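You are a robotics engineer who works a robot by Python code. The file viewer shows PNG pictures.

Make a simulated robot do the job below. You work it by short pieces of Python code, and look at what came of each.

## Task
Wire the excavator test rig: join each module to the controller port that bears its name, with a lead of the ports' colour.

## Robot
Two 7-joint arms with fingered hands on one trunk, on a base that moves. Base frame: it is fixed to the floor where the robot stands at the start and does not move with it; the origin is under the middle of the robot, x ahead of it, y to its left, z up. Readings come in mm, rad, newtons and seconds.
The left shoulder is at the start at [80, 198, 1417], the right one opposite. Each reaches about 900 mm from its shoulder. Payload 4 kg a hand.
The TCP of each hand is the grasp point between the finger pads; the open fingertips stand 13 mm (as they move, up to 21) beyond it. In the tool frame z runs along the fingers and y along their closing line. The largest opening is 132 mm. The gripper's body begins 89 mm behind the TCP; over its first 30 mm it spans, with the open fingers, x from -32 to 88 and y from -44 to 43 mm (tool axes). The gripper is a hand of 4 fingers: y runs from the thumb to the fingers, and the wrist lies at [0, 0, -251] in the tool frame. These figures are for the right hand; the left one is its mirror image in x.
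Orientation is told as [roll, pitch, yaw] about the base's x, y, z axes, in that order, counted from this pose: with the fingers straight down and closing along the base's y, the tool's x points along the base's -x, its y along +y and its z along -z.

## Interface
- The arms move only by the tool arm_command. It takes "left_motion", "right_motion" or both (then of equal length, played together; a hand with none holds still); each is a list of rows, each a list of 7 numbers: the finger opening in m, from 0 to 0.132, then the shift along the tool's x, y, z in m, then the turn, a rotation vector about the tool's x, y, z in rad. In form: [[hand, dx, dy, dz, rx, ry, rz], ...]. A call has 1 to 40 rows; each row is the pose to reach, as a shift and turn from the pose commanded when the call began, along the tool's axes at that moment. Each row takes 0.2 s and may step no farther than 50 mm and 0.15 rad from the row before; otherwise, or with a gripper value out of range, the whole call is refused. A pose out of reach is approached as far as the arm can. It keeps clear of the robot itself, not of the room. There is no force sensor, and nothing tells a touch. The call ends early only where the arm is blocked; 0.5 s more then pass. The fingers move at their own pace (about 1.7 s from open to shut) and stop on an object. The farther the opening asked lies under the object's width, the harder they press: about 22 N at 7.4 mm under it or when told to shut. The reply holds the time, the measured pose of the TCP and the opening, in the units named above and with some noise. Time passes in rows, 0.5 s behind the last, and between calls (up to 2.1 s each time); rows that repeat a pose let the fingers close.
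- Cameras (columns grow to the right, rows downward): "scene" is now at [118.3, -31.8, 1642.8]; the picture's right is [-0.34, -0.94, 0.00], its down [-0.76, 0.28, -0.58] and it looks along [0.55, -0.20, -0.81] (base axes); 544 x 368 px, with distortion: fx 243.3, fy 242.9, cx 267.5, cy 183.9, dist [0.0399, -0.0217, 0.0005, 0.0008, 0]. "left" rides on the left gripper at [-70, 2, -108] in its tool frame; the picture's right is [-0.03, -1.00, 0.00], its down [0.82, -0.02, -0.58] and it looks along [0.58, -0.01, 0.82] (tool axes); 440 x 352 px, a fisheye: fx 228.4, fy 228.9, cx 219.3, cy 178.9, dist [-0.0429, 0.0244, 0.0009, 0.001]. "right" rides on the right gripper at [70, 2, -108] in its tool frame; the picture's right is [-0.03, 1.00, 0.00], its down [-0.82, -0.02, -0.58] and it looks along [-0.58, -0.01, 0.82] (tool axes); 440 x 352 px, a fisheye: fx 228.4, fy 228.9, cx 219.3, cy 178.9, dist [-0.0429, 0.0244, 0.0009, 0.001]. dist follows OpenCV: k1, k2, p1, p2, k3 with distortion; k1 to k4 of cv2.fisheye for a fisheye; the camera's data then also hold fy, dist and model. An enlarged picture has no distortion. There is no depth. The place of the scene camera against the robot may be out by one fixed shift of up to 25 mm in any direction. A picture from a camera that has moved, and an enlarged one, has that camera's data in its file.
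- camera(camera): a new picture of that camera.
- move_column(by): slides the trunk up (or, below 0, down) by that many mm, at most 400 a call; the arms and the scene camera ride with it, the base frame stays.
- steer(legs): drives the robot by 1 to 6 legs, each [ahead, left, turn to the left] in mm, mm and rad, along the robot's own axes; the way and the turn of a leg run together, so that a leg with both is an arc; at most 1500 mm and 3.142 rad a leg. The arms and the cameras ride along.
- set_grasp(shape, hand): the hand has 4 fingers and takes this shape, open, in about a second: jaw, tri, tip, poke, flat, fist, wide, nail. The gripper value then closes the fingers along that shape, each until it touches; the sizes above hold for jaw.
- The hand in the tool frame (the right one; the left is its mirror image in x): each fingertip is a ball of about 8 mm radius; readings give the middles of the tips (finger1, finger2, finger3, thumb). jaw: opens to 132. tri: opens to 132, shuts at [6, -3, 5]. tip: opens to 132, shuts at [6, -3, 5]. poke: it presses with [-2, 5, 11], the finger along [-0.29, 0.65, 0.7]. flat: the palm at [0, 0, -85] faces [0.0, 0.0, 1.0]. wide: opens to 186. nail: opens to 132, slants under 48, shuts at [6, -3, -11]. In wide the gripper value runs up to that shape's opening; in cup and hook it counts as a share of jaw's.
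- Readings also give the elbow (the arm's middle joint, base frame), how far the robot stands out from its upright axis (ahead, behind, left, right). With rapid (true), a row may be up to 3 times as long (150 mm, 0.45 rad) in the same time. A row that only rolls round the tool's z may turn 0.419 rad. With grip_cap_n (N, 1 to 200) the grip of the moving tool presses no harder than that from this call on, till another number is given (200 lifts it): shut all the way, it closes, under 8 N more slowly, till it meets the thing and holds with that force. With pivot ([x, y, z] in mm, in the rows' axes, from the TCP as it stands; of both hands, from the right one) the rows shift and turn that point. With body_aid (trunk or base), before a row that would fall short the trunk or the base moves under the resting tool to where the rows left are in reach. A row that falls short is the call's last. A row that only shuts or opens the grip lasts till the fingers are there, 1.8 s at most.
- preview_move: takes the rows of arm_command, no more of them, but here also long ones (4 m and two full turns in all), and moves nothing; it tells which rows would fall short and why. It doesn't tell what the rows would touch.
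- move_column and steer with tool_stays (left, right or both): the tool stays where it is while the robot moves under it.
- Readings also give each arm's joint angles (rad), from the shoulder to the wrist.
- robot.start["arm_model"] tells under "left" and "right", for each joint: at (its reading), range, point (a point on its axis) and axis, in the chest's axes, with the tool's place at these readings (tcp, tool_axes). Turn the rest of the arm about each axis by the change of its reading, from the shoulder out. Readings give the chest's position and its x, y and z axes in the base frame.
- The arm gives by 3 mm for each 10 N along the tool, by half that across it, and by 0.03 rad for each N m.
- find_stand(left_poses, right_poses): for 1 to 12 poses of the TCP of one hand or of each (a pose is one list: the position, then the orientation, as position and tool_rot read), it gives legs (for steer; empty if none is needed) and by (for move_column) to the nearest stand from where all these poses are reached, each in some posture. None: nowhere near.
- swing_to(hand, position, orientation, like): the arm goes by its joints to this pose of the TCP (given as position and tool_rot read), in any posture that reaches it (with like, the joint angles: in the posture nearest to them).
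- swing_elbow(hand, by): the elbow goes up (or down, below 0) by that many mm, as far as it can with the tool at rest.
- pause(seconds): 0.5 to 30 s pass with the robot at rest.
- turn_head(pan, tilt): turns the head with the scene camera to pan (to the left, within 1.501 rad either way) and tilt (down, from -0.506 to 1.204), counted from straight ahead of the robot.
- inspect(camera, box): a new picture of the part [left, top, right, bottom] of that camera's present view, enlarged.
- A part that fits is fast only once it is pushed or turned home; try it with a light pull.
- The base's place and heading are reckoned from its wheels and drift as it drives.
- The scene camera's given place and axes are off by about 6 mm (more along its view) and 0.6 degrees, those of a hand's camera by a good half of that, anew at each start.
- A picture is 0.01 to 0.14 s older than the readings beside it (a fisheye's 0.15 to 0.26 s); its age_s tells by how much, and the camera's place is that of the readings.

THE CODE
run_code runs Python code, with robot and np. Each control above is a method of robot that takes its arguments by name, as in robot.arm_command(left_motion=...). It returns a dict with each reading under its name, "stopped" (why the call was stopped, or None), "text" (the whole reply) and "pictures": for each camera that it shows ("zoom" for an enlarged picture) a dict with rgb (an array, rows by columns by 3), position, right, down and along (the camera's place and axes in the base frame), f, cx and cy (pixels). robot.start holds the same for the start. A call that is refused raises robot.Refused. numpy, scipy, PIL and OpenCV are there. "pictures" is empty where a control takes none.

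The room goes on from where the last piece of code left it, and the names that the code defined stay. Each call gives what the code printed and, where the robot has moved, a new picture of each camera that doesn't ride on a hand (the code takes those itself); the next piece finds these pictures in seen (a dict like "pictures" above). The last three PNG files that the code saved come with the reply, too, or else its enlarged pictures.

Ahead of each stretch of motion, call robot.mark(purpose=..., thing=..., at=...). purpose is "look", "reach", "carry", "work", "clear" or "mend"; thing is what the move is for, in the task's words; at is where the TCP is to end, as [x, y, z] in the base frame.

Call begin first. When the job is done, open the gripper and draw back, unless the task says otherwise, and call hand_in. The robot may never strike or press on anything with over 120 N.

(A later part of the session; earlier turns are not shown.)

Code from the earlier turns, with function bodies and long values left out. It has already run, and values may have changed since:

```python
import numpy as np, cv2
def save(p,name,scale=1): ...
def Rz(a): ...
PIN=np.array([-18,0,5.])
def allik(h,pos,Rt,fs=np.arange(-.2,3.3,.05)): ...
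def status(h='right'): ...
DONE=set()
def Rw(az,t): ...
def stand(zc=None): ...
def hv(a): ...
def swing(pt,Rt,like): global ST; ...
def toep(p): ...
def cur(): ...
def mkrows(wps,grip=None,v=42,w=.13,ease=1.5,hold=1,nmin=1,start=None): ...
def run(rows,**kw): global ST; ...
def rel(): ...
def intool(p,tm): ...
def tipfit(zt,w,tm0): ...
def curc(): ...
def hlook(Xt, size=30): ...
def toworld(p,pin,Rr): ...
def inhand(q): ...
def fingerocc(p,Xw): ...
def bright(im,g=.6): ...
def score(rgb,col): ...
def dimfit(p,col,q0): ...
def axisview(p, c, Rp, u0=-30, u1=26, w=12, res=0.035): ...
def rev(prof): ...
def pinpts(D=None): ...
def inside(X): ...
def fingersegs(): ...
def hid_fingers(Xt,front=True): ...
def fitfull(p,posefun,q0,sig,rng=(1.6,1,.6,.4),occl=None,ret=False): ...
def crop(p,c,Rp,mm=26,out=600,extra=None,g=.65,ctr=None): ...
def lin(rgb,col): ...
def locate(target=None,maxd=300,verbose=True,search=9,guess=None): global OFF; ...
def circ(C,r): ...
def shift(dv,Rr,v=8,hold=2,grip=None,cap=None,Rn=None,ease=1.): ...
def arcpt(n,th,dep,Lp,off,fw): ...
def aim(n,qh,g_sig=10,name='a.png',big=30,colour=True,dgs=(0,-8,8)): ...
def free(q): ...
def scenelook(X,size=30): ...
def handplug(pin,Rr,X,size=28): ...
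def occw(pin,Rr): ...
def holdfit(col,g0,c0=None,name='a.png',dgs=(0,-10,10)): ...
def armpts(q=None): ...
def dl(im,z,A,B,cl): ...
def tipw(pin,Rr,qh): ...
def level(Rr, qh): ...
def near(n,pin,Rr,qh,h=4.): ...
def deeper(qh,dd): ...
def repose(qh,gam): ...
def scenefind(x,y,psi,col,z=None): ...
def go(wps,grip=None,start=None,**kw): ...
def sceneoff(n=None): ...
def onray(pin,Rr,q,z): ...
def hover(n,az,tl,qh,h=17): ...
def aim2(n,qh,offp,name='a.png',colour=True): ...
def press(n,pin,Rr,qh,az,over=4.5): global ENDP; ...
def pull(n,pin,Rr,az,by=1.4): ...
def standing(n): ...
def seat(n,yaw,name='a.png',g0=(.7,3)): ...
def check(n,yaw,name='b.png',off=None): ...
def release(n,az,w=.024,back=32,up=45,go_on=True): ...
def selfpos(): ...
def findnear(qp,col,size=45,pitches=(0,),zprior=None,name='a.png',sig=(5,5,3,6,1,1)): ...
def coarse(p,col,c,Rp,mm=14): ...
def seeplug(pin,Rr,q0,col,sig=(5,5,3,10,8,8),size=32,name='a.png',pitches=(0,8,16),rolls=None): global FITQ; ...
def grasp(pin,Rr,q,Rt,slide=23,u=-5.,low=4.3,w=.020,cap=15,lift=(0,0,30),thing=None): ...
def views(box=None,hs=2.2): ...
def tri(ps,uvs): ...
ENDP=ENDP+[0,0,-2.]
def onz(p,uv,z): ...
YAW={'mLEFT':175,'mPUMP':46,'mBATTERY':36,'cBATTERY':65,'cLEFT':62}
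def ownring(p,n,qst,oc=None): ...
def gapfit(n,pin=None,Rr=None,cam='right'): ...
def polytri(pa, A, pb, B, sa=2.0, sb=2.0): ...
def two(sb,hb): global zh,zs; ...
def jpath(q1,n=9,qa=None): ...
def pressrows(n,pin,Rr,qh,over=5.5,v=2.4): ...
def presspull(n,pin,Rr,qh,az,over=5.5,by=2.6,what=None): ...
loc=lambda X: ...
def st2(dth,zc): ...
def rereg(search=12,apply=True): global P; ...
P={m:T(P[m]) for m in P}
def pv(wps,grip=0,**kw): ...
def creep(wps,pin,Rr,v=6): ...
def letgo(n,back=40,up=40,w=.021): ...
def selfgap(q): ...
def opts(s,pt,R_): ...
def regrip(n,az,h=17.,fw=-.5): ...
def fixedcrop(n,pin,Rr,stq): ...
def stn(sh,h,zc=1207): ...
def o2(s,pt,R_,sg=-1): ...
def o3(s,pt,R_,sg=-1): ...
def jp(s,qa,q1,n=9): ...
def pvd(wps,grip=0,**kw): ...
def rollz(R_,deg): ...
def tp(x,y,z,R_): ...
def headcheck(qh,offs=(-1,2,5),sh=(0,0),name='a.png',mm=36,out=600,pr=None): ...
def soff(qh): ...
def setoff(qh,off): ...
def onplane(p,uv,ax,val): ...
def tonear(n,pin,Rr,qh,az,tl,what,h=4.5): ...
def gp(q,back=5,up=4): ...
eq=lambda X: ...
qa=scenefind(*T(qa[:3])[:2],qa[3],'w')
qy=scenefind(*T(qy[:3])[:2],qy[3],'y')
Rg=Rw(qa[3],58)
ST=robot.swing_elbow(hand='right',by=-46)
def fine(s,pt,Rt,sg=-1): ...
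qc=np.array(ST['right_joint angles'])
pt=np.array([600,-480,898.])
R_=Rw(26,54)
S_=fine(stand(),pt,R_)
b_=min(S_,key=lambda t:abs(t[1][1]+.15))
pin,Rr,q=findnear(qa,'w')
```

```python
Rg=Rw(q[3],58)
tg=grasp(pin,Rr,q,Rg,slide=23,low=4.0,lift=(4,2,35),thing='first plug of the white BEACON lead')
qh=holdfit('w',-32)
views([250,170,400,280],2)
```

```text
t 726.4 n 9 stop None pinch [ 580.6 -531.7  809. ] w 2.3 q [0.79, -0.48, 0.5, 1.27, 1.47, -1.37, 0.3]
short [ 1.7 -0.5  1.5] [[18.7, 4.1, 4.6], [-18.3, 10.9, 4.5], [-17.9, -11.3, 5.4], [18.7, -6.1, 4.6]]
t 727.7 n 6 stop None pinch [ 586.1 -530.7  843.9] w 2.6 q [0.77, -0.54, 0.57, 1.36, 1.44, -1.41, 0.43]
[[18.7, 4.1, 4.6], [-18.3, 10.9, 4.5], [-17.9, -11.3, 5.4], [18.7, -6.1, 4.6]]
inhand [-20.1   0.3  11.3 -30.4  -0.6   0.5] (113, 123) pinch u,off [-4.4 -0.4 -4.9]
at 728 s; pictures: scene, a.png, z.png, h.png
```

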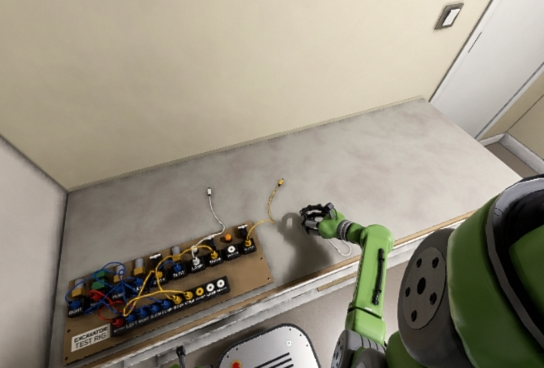

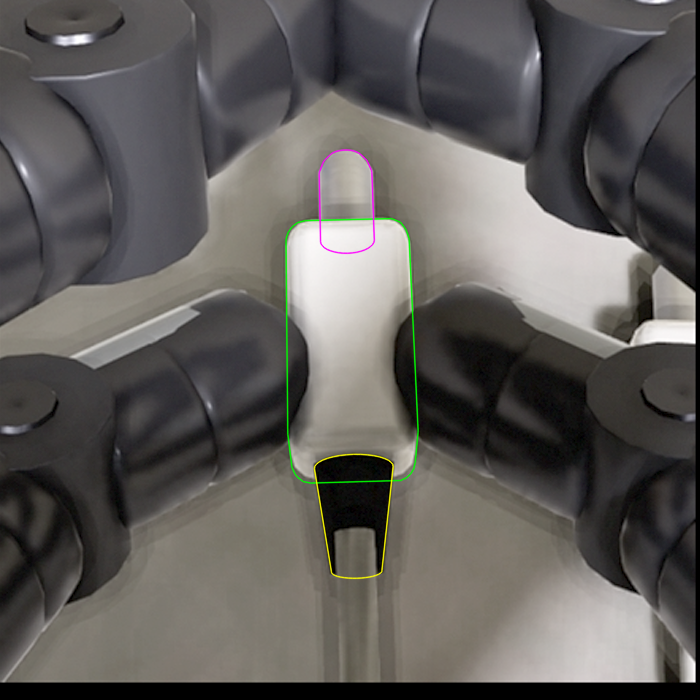

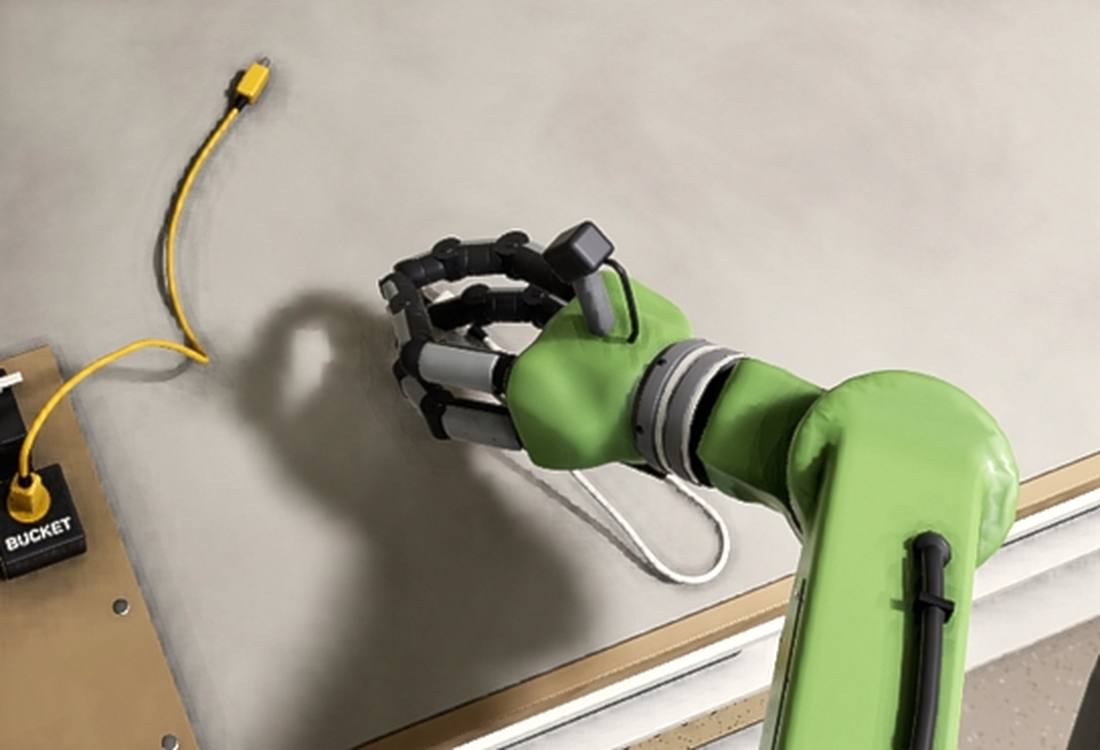

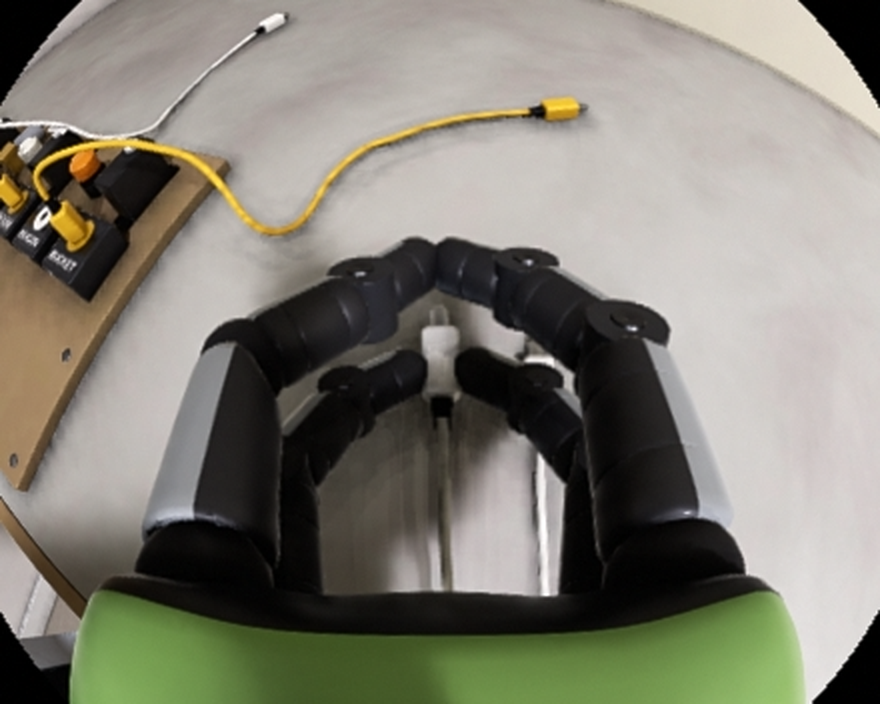

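```python
qh=setoff(qh,4.7);print(qh,soff(qh))
ph,Rh=hover('mBEACON',173,-7,qh,h=42);print(ph,tipw(ph,Rh,qh))
W=[([622,-490,900],Rw(48,40)),([632,-395,945],Rw(105,14)),([612,-290,940],Rw(155,-3)),(ph+[0,0,12],Rh),(ph,Rh)]
pvd(W,0,v=28,w=.11)
for a,b in W:print(o3(stand(),a,b))
```

```text
[-19.9    0.27  11.05 -30.36  -0.64   0.49] 4.700000000000001
[ 608.57 -252.58  894.35] (array([ 603.55, -251.62,  870.67]), array([-0.39,  0.05, -0.92]))
30 ok
0.85 [0.5,-0.3,0.7,1.4,1.3,-2.0,0.9] [33,-174,-160] [116,-216,-304]           
0.43 [-0.0,-0.3,1.2,0.9,1.1,-2.4,0.6] [31,-199,-161] [188,-193,-229]          
0.49 [-0.5,-0.3,1.0,1.2,0.9,-2.4,0.1] [27,-222,-158] [149,-161,-263]          
0.70 [-0.6,-0.3,0.9,1.3,0.7,-2.2,-0.2] [33,-225,-159] [133,-163,-284]         
0.75 [-0.6,-0.3,0.9,1.2,0.7,-2.1,-0.3] [30,-227,-158] [132,-164,-281]
at 728 s; pictures: scene
```

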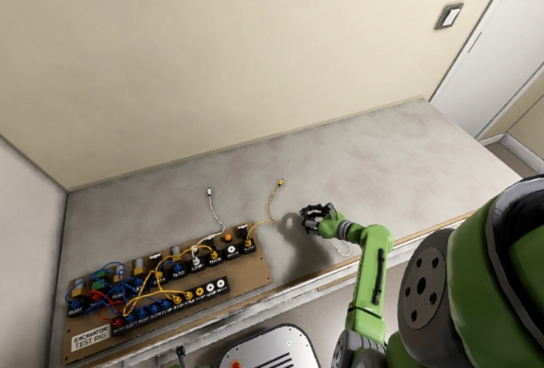

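```python
robot.mark(purpose='carry',thing='first plug of the white BEACON lead',at=(ph-Rh@PIN).tolist())
go(W,0,v=28,w=.11);print(ST['right_fingertips'])
views([150,170,380,310],2)
```

```text
t 734.8 n 30 stop None pinch [ 606.4 -251.4  895.3] w 2.6 q [-0.56, -0.19, 0.58, 1.51, 0.74, -2.24, -0.2]
[[18.7, 4.1, 4.6], [-18.3, 10.9, 4.5], [-17.9, -11.3, 5.4], [18.7, -6.1, 4.6]]
at 735 s; pictures: scene, z.png, h.png
```

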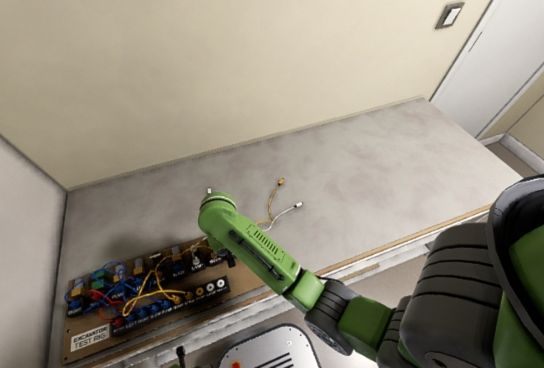

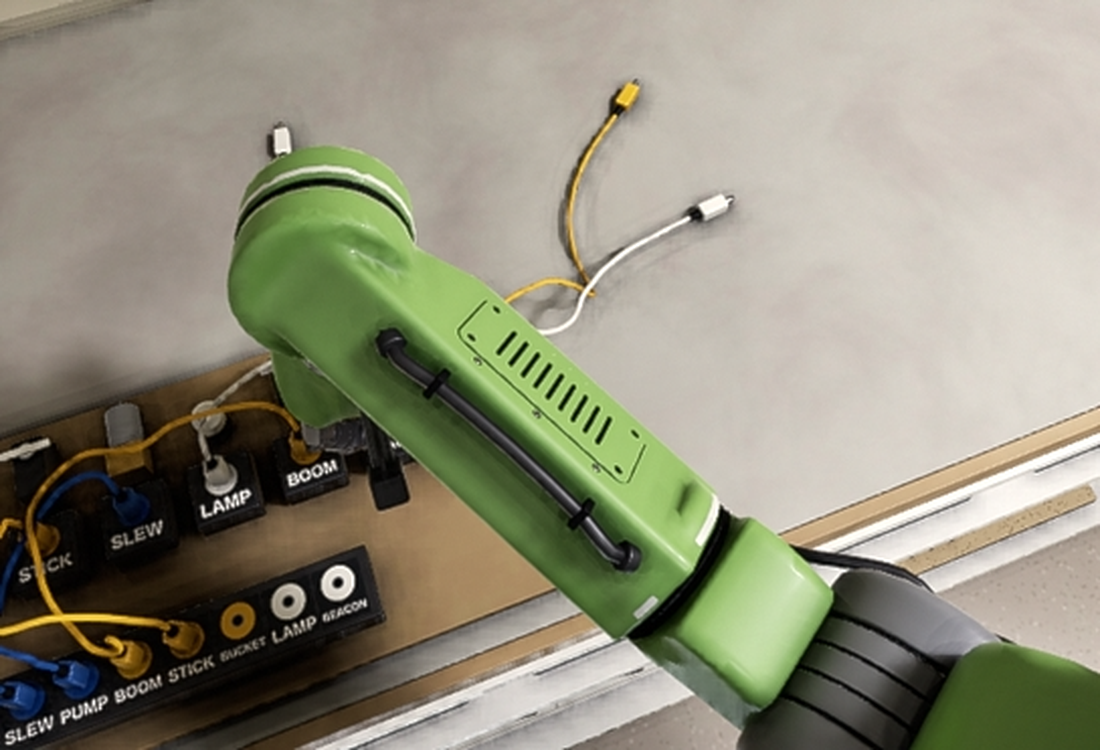

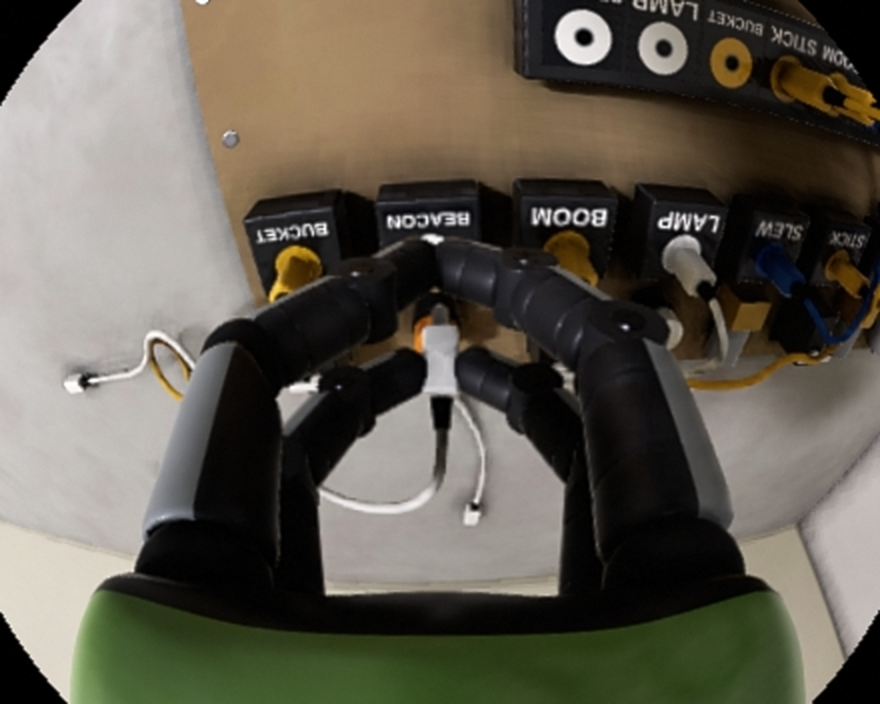

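```python
pin,Rr,qh=aim2('mBEACON',qh,4.7,name='b.png')
tonear('mBEACON',pin,Rr,qh,173,-7,'first plug of the white BEACON lead',h=7)
pin,Rr,qh=aim2('mBEACON',qh,4.7)
```

```text
inhand [-20.4   0.2  12.3 -32.8  -0.2  -0.1] (118, 126) pinch u,off [-4.8 -0.2 -6. ] | axis [-0.43  0.06 -0.9 ] tilt 25.8 tip-port [-1.5  3.3 41.8] pinch-port [ 3.6  2.3 66.3] OFF [ 3.7  1.4 -0.4]
  blended off 5.2 tip-port [-2.1  3.4 42.5]
[ 609.2 -252.6  859.5] [-0.43  0.05 -0.9 ]
t 736.9 n 7 stop None pinch [ 608.1 -255.   859.5] w 2.6 q [-0.56, -0.17, 0.49, 1.48, 0.65, -2.09, -0.29]
inhand [-20.4   0.2  12.1 -32.3  -0.3   0.3] (118, 125) pinch u,off [-4.8 -0.3 -5.8] | axis [-0.42  0.06 -0.9 ] tilt 25.4 tip-port [-0.1 -0.   4.8] pinch-port [ 5.  -1.1 29.3] OFF [ 3.9  1.2 -2.7]
  blended off 5.1 tip-port [-0.6  0.1  5.4]
at 737 s; pictures: scene, b.png, a.png
```

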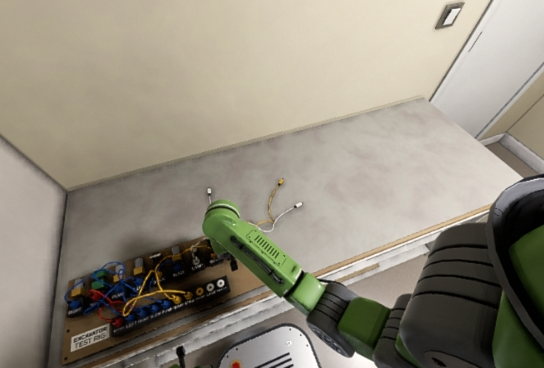

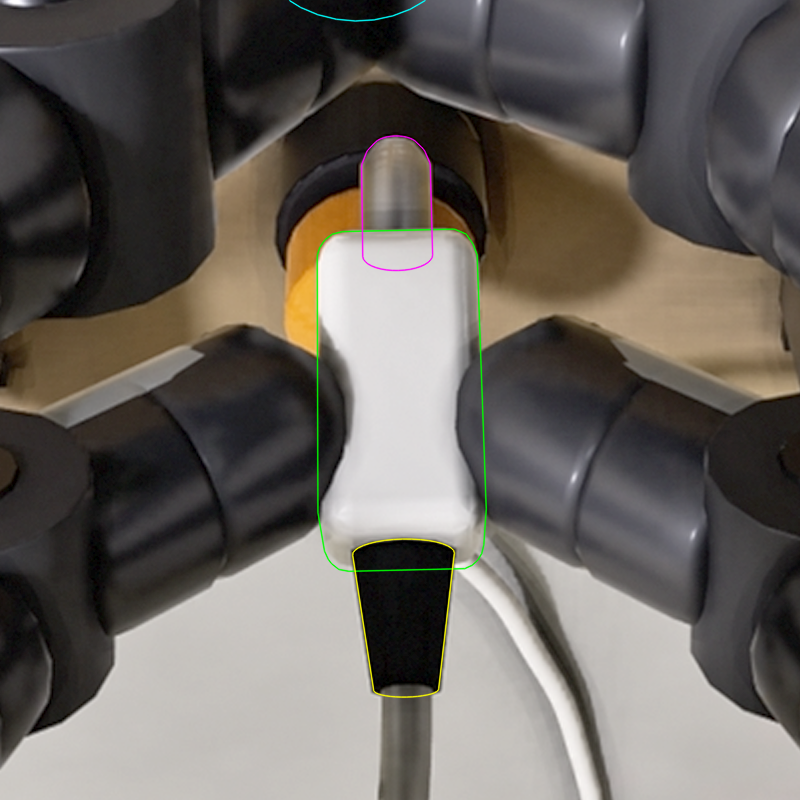

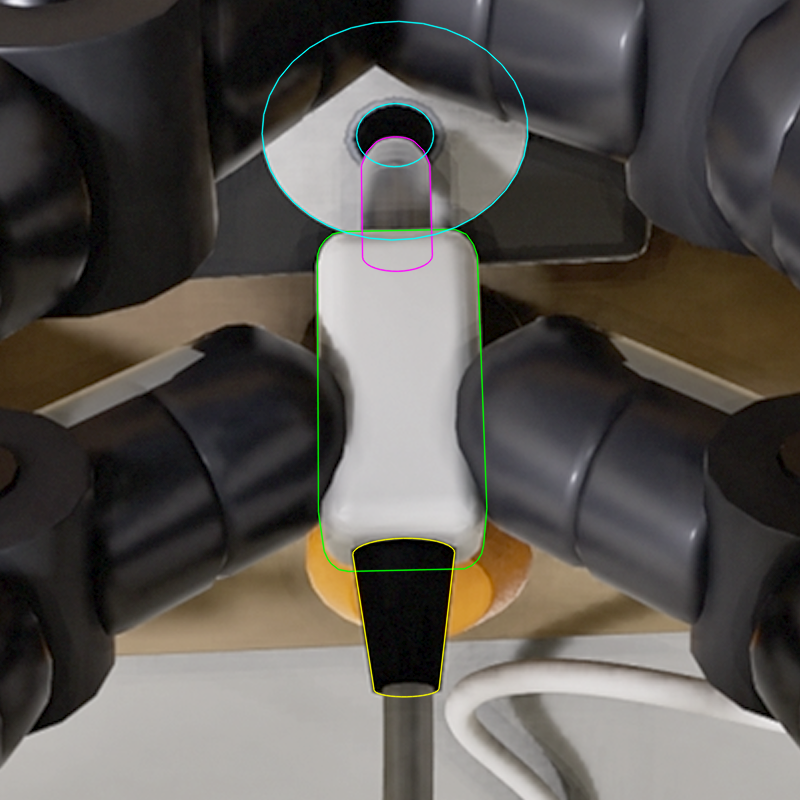

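```python
g,pin,Rr=presspull('mBEACON',pin,Rr,qh,173,over=7.5,by=3.2,what='white plug in the BEACON module')
```

```text
t 740.0 n 15 stop None pinch [ 601.5 -253.5  850. ] w 3.1 q [-0.57, -0.18, 0.47, 1.48, 0.61, -2.03, -0.32]
seat gap 2.08 [170.4  -0.3  10.4] (42, 115) pinch-port [-1.9  1.2 20.1]
short of command [ 3.2  0.8 10.2] [[18.7, 4.1, 4.6], [-18.0, 10.4, 4.2], [-18.1, -12.0, 4.3], [17.3, -5.4, 4.1]]
NOT PULLED
at 740 s; pictures: scene, a.png
```

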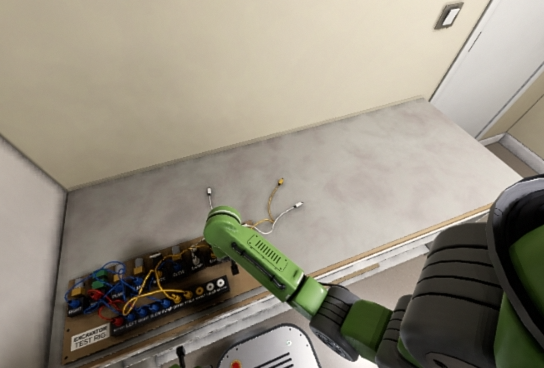

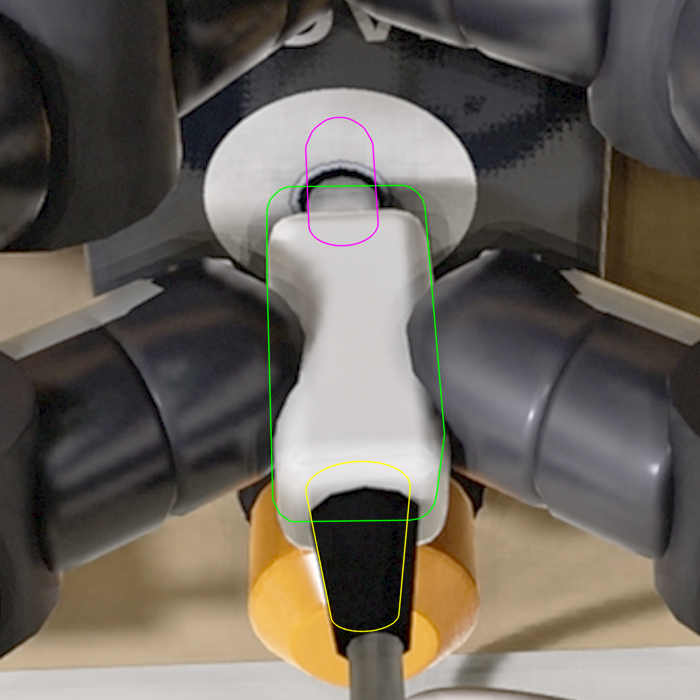

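```python
n='mBEACON'
p=handplug(pin,Rr,P[n]+[0,0,15],30);res=[]
for g_ in (3,4.5,6):
    for tl in (8,14,20):
        o=fitfull(p,standing(n),[g_,173,0,tl],[3,4,3,5],rng=(1.6,1.1,.7,.45),occl=occw(pin,Rr));res.append(o);print(o[0].round(1),o[1:])
o=max(res,key=lambda o:o[1]);save(crop(p,*standing(n)(o[0]),out=700,g=.55),'a.png')
c_,Rp_=standing(n)(o[0]);print('pinch in plug',((pin-c_)@Rp_).round(1),Rp_[:,0].round(2))
```

```text
[  5.1 172.8  -1.1   8.3] (102, 116)
[  5.1 173.2  -1.1   8.4] (101, 116)
[  5.1 173.3  -1.1   8.4] (103, 116)
[  5.2 173.3  -1.1   8.1] (100, 116)
[  5.2 173.2  -1.1   8.2] (100, 116)
[  5.  173.3  -1.1   8.6] (103, 116)
[  5.2 173.   -1.1   8.1] (101, 116)
[  5.2 173.3  -1.1   8.3] (104, 116)
[  4.4 173.5  -0.8  11.6] (87, 119)
pinch in plug [-2.4 -0.1  5.3] [-0.14 -0.02 -0.99]
at 740 s; pictures: a.png
```

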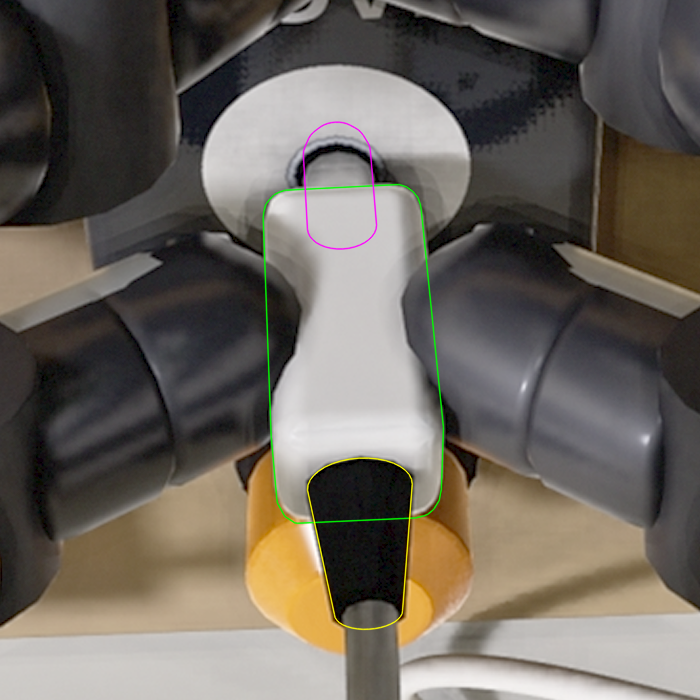

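```python
robot.mark(purpose='mend',thing='white plug in the BEACON module',at=(P[n]+[-5.7,.6,18.5]-Rr@PIN).tolist())
dv=P[n]+[-6.0,.7,18.3]-ENDP;print(dv);shift(dv,Rr,v=3,ease=0);ENDP=ENDP+dv
def lean(n,az,gs=(1,3,5),tls=(0,6)):
    pin,Rr=locate(n,verbose=False);p=handplug(pin,Rr,P[n]+[0,0,15],30)
    o=max([fitfull(p,standing(n),[g_,az,0,tl],[3,4,3,5],rng=(1.6,1.1,.7,.45),occl=occw(pin,Rr)) for g_ in gs for tl in tls],key=lambda o:o[1])
    save(crop(p,*standing(n)(o[0]),out=700,g=.55),'a.png');c_,Rp_=standing(n)(o[0])
    print(o[0].round(1),o[1:],'pinch in plug',((pin-c_)@Rp_).round(1),'pinch-port',(pin-P[n]).round(1),'short',(pin-ENDP).round(1),ST['right_fingertips']);return pin,Rr,o[0]
pin,Rr,o=lean(n,173)
```

```text
[-0.91  0.36  8.42]
t 741.1 n 5 stop None pinch [ 598.5 -254.2  850.1] w 3.1 q [-0.57, -0.19, 0.48, 1.49, 0.63, -2.05, -0.3]
[  4.7 172.9  -0.6   4.1] (94, 112) pinch in plug [-3.9  0.   5.4] pinch-port [-3.7  0.9 20.9] short [2.3 0.2 2.6] [[18.7, 4.1, 4.6], [-17.1, 10.3, 5.8], [-18.1, -12.0, 4.3], [17.3, -5.4, 4.1]]
at 741 s; pictures: scene, a.png
```

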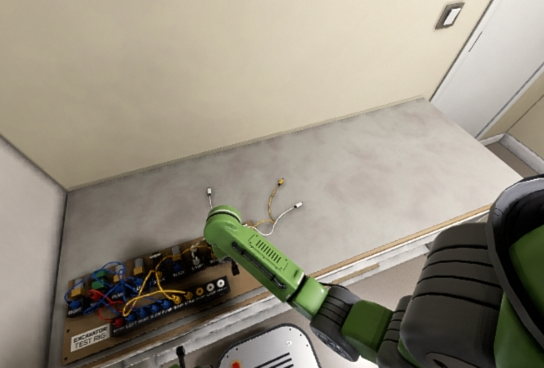

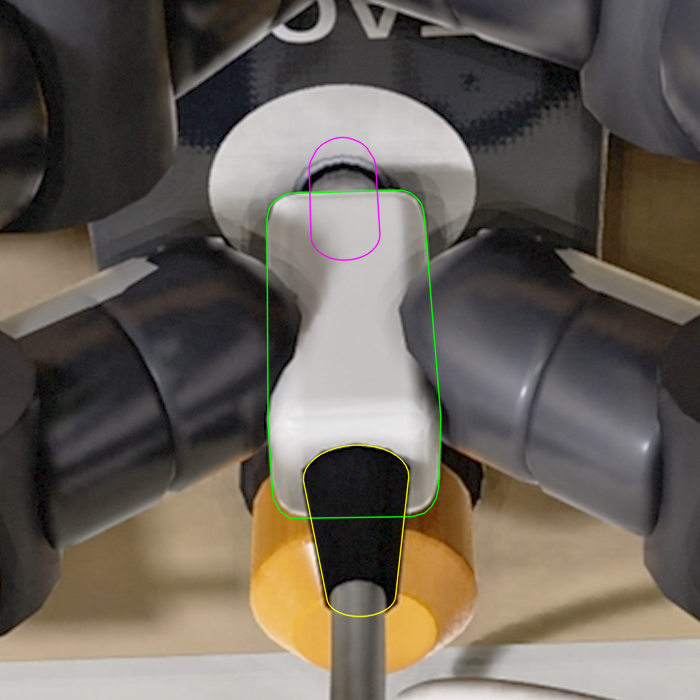

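```python
robot.mark(purpose='work',thing='white plug in the BEACON module',at=(P[n]+[-5.5,.6,16.3]-Rr@PIN).tolist())
e1=P[n]+[-8.3,1.0,18.0];e2=P[n]+[-8.3,1.0,9.0]
rows=mkrows([(e1,Rr),(e1+[0,0,-.2],Rr),(e2,Rr)],v=1.8,hold=2,start=(ENDP,Rr),ease=0);run(rows);ENDP=e2
pin,Rr,o=lean(n,173,gs=(.7,3),tls=(-2,3))
```

```text
t 743.1 n 9 stop None pinch [ 596.5 -252.5  845. ] w 3.1 q [-0.58, -0.19, 0.47, 1.48, 0.6, -2.02, -0.31]
[  0.3 172.1  -1.7  -1.2] (85, 107) pinch in plug [-3.4 -0.2  5.7] pinch-port [-6.   1.5 15.5] short [2.3 0.5 6.5] [[18.7, 4.1, 4.6], [-18.9, 9.7, 4.1], [-18.1, -12.0, 4.3], [17.3, -5.4, 4.1]]
at 743 s; pictures: scene, a.png
```

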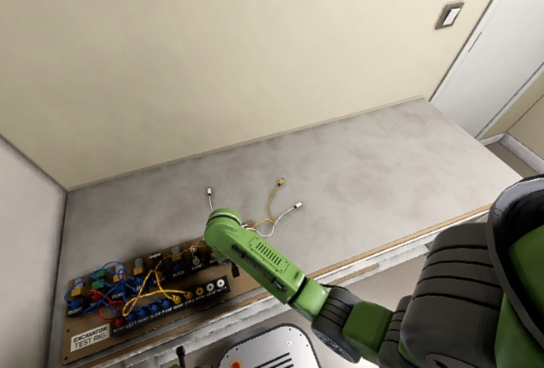

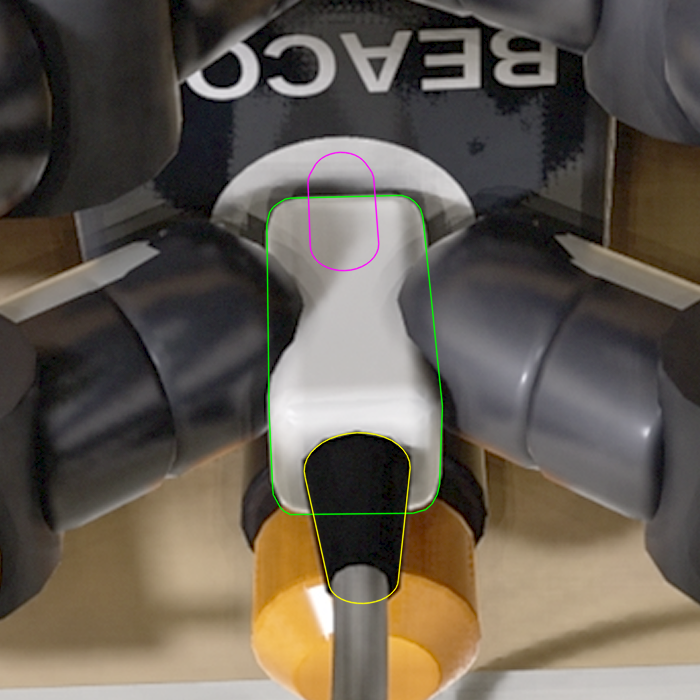

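```python
e3=P[n]+[-6.6,1.2,15.5+3.8];shift(e3-ENDP,Rr,v=2.8,ease=0);ENDP=e3;YAW[n]=172
pin,Rr,o=lean(n,173,gs=(.7,3),tls=(-2,3))
```

```text
t 744.4 n 6 stop None pinch [ 597.7 -253.1  847.7] w 2.6 q [-0.58, -0.19, 0.48, 1.48, 0.63, -2.05, -0.3]
[  0.2 171.8  -1.6  -0.2] (84, 110) pinch in plug [-5.  -0.1  5.7] pinch-port [-5.7  1.4 17.2] short [ 0.9  0.2 -2.1] [[18.7, 4.1, 4.6], [-18.2, 11.0, 4.2], [-18.1, -12.0, 4.3], [17.3, -5.4, 4.1]]
at 744 s; pictures: scene, a.png
```

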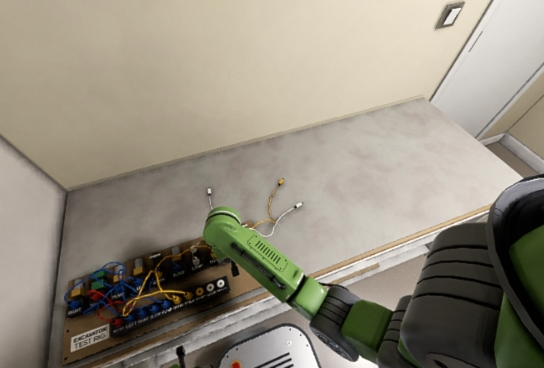

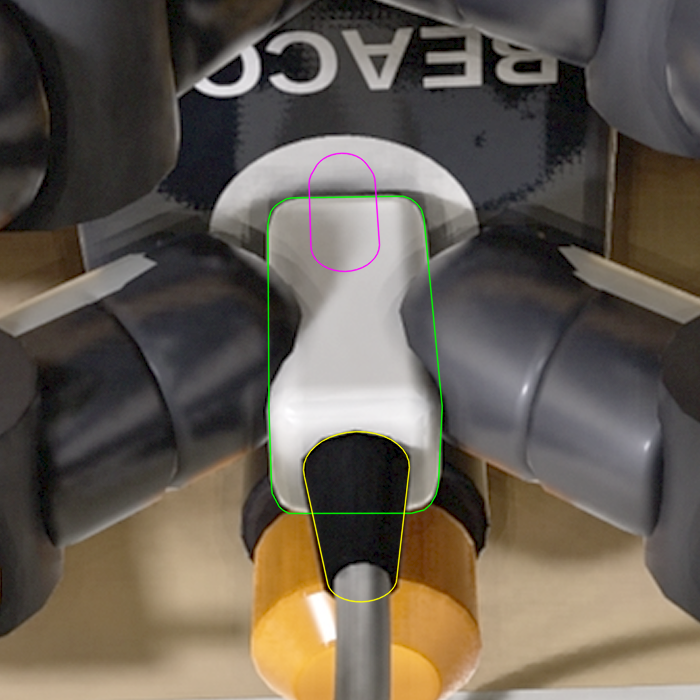

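```python
DONE.add(n);p,Rc_=cur();e=p+[-26,0,92]
robot.mark(purpose='clear',thing='white plug in the BEACON module',at=(e-Rc_@PIN).tolist())
rows=[[.018,0,0,0,0,0,0]]*2+mkrows([(p+[-7,1,16],Rc_),(p+[-18,1,45],Rc_),(e,Rc_)],grip=.018,v=24,hold=0,ease=1)
print(robot.preview_move(right_motion=rows)['text'][:80]);run(rows)
views([150,170,380,310],2)
```

```text
every row is in reach
right fingertips at the last pose, as now bent (base frame
t 747.2 n 8 stop None pinch [ 570.4 -255.6  940.6] w 16.6 q [-0.61, -0.34, 0.74, 1.63, 0.91, -2.5, 0.0]
at 747 s; pictures: scene, z.png, h.png
```

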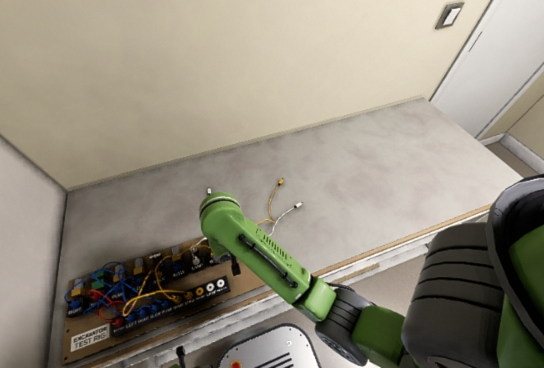

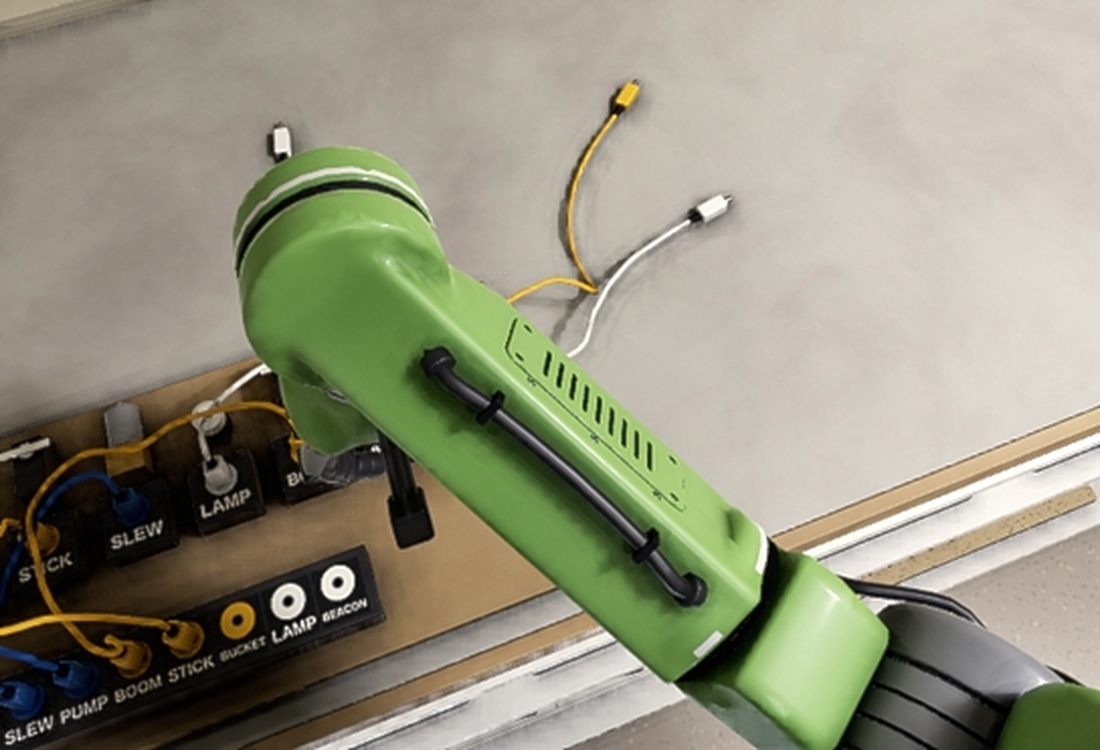

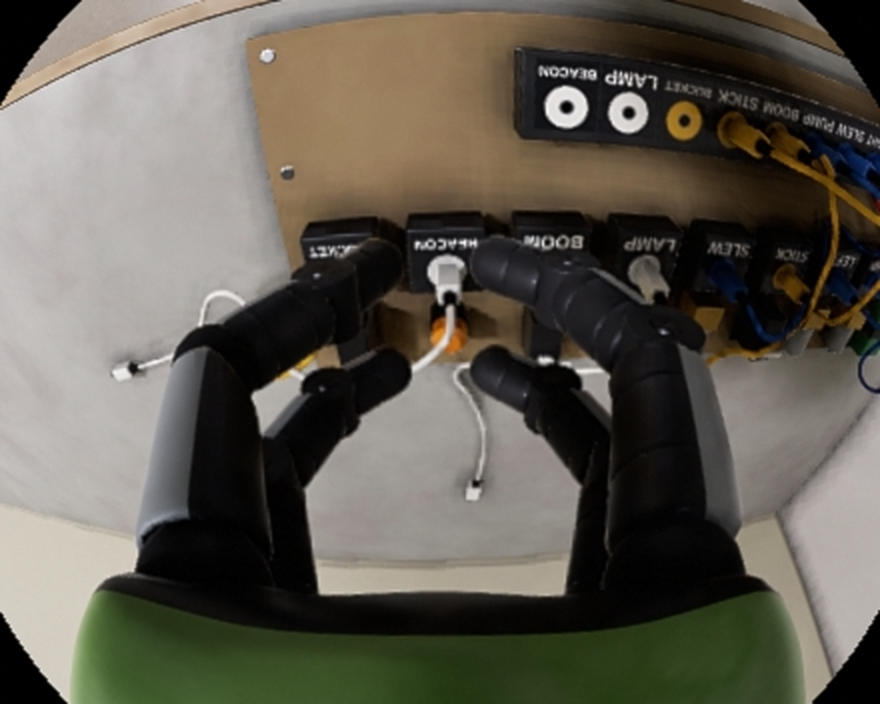

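```python
qy=scenefind(qy[0],qy[1],qy[3],'y');Rg=Rw(qy[3]+180,3);DZ=150
pre=gp(qy,18,30)
print(o3(stand(1400-DZ),gp(qy),Rg))
W=[([665,-375,978],Rw(152,0)),(pre+[0,0,DZ],Rg)]
robot.mark(purpose='reach',thing='second plug of the yellow BUCKET lead',at=(gp(qy)-Rg@PIN).tolist())
go(W,.021,v=38,w=.12,hold=0)
ST=robot.move_column(by=-DZ);status()
pin,Rr,q=findnear(qy,'y');print(q)
views([140,150,340,290],2)
```

```text
scene plug [ 791.6 -537.6  802.7  -54.3    0.3   -0.1] (137, 155)
0.64 [0.1,0.6,0.4,0.7,0.8,-2.2,-0.1] [178,-208,-134] [339,-226,-190]          
t 749.8 n 11 stop None pinch [ 780.2 -520.4  981.8] w 19.6 q [0.09, 0.54, 0.57, 0.68, 0.89, -2.32, 0.06]
t 752.4 stop None right [769.8, -506.9, 839.6] [-0.006, 0.051, -0.954] w 19.6 q [0.086, 0.539, 0.555, 0.71, 0.897, -2.334, 0.066]
plug [ 786.2 -535.6  804.9  -54.1    1.     1.2] (142, 153)
height over plug: by size 29.9, by reading 30.4
[ 786.34 -535.79  804.59  -54.13    0.98    1.19]
at 752 s; pictures: scene, a.png, z.png, h.png
```

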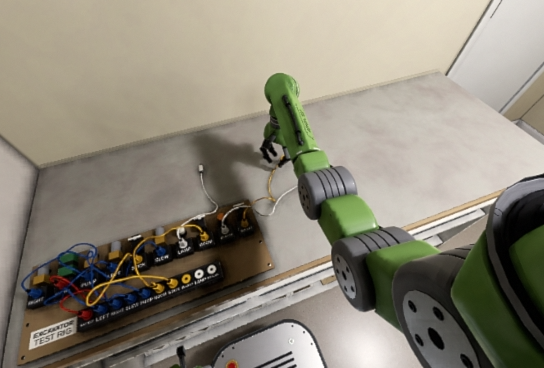

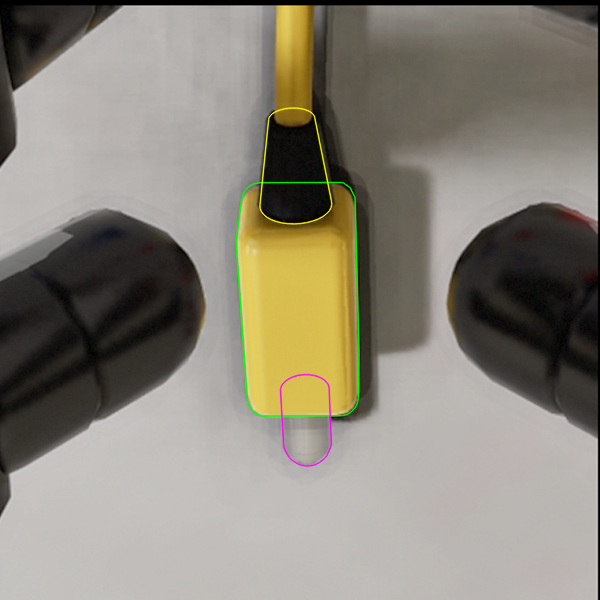

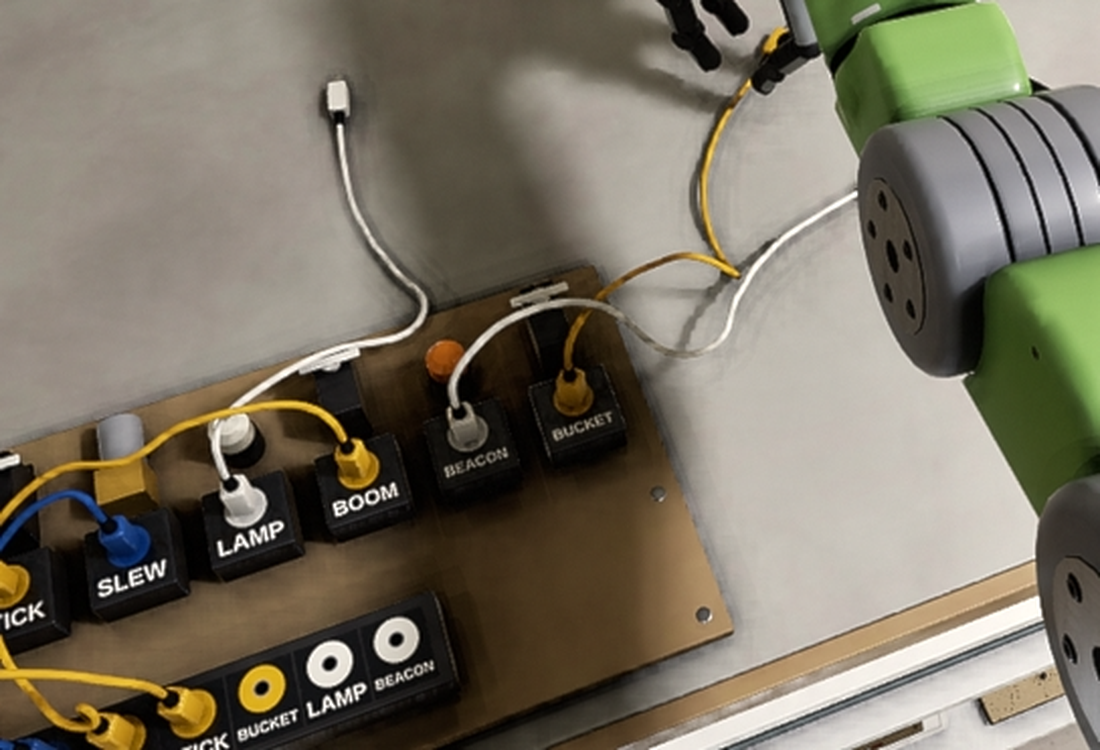

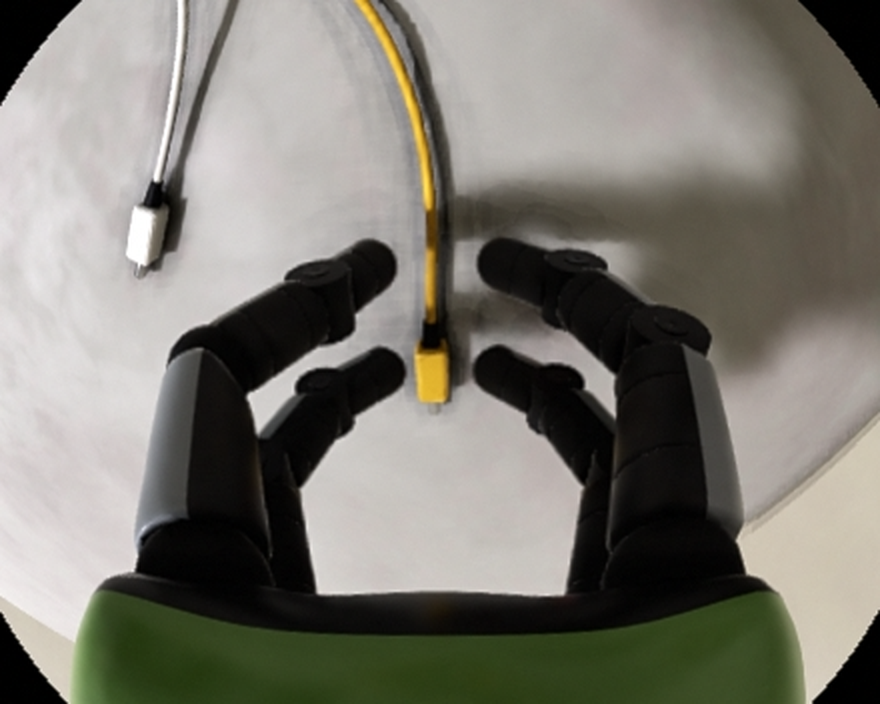

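```python
Rg=Rw(q[3]+180,1.5)
tg=grasp(pin,Rr,q,Rg,slide=0,low=3.6,lift=(-4,8,28),thing='second plug of the yellow BUCKET lead')
qh=holdfit('y',91)
views(None,2)
```

```text
t 754.9 n 8 stop None pinch [ 787.8 -535.5  809. ] w 2.6 q [0.1, 0.57, 0.45, 0.72, 0.79, -2.19, -0.06]
short [2.  0.2 1.9] [[18.8, 7.5, 5.7], [-18.1, 11.5, 6.2], [-17.6, -14.6, 5.3], [17.6, -7.3, 4.7]]
t 756.5 n 6 stop None pinch [ 783.3 -526.1  832.5] w 0.2 q [0.09, 0.52, 0.56, 0.73, 0.87, -2.3, 0.03]
[[18.4, 4.3, 4.8], [-17.4, 10.6, 4.4], [-18.1, -12.2, 5.3], [17.7, -4.7, 5.7]]
inhand [-23.6  -1.   12.9  94.1  -0.5  -0. ] (89, 117) pinch u,off [-5.   0.9  8.3]
at 756 s; pictures: scene, a.png, h.png
```

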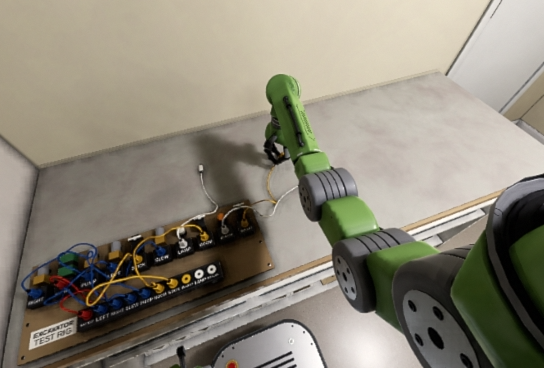

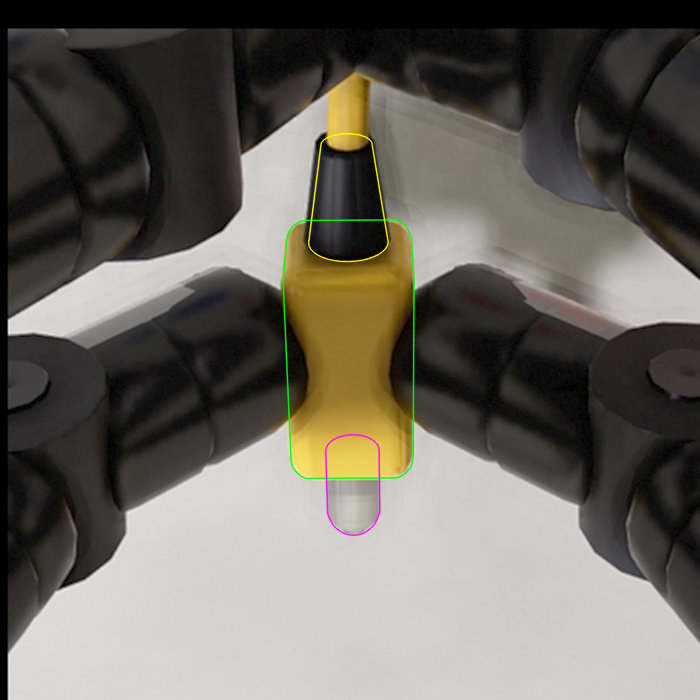

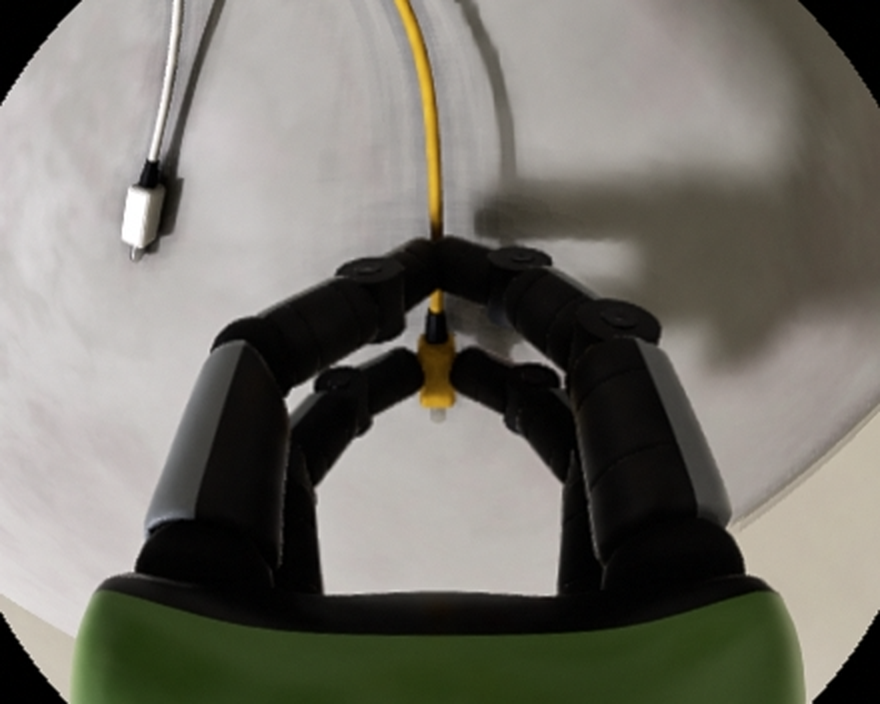

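```python
qh=setoff(qh,5.2)
ph,Rh=hover('cBUCKET',60,81,qh,h=40)
W=[([690,-515,882],Rw(122,8)),([598,-450,918],Rw(115,15)),([562,-330,935],Rw(103,27)),([580,-215,940],Rw(84,48)),([572,-138,930],Rw(66,70)),(ph,Rh)]
pvd(W,0,v=28,w=.1)
for a,b in W:print(o3(stand(),a,b))
```

```text
28  row 8, 9, 10, 11, 12, 13, 14, 15, 16, 17, 18, 19 (row 8: joint 3, 6 at its end (1 is at the | at [ 614. -470.  912.] az 116 t 13 wrist [ 632. -507. 1165.]
0.31 [0.1,0.1,1.3,0.4,1.1,-2.5,0.3] [89,-199,-167] [259,-223,-158]            
-                                                                             
-                                                                             
0.53 [-0.2,-0.5,1.1,1.5,1.7,-2.3,1.4] [4,-209,-150] [136,-188,-259]           
0.60 [-0.3,-0.6,0.6,1.9,1.3,-1.4,1.1] [-6,-226,-143] [43,-209,-307]           
0.46 [-0.5,-0.7,0.4,2.0,1.4,-0.8,0.6] [-15,-250,-129] [-27,-257,-300]
at 756 s; pictures: scene
```

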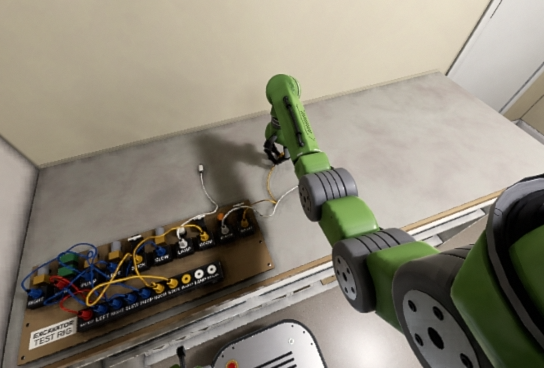

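```python
DZ=80
W=[([690,-515,914],Rw(122,10)),([598,-450,920],Rw(115,20)),([565,-330,930],Rw(103,32)),([580,-215,938],Rw(84,50)),([572,-138,930],Rw(66,70)),(ph,Rh)]
pvd([(np.array(a)-[0,0,DZ],b) for a,b in W],0,v=28,w=.1)
for a,b in W:print(o3(stand(stand()[3]+DZ),a,b))
```

```text
27 ok
0.41 [0.2,0.1,1.2,0.4,1.0,-2.4,0.1] [92,-199,-167] [261,-226,-176]            
0.15 [0.1,-0.4,1.5,0.7,1.4,-2.7,0.6] [18,-188,-156] [184,-213,-194]           
0.20 [-0.0,-0.6,1.5,1.0,1.7,-2.6,1.0] [-13,-197,-141] [140,-197,-219]         
0.73 [-0.1,-0.4,0.9,1.5,1.6,-2.1,1.1] [10,-207,-153] [114,-192,-290]          
0.63 [-0.3,-0.4,0.3,1.9,1.4,-1.3,0.8] [18,-218,-155] [31,-214,-327]           
0.50 [-0.5,-0.7,0.4,1.7,1.7,-0.7,0.2] [-11,-248,-133] [-20,-253,-304]
at 756 s; pictures: scene
```

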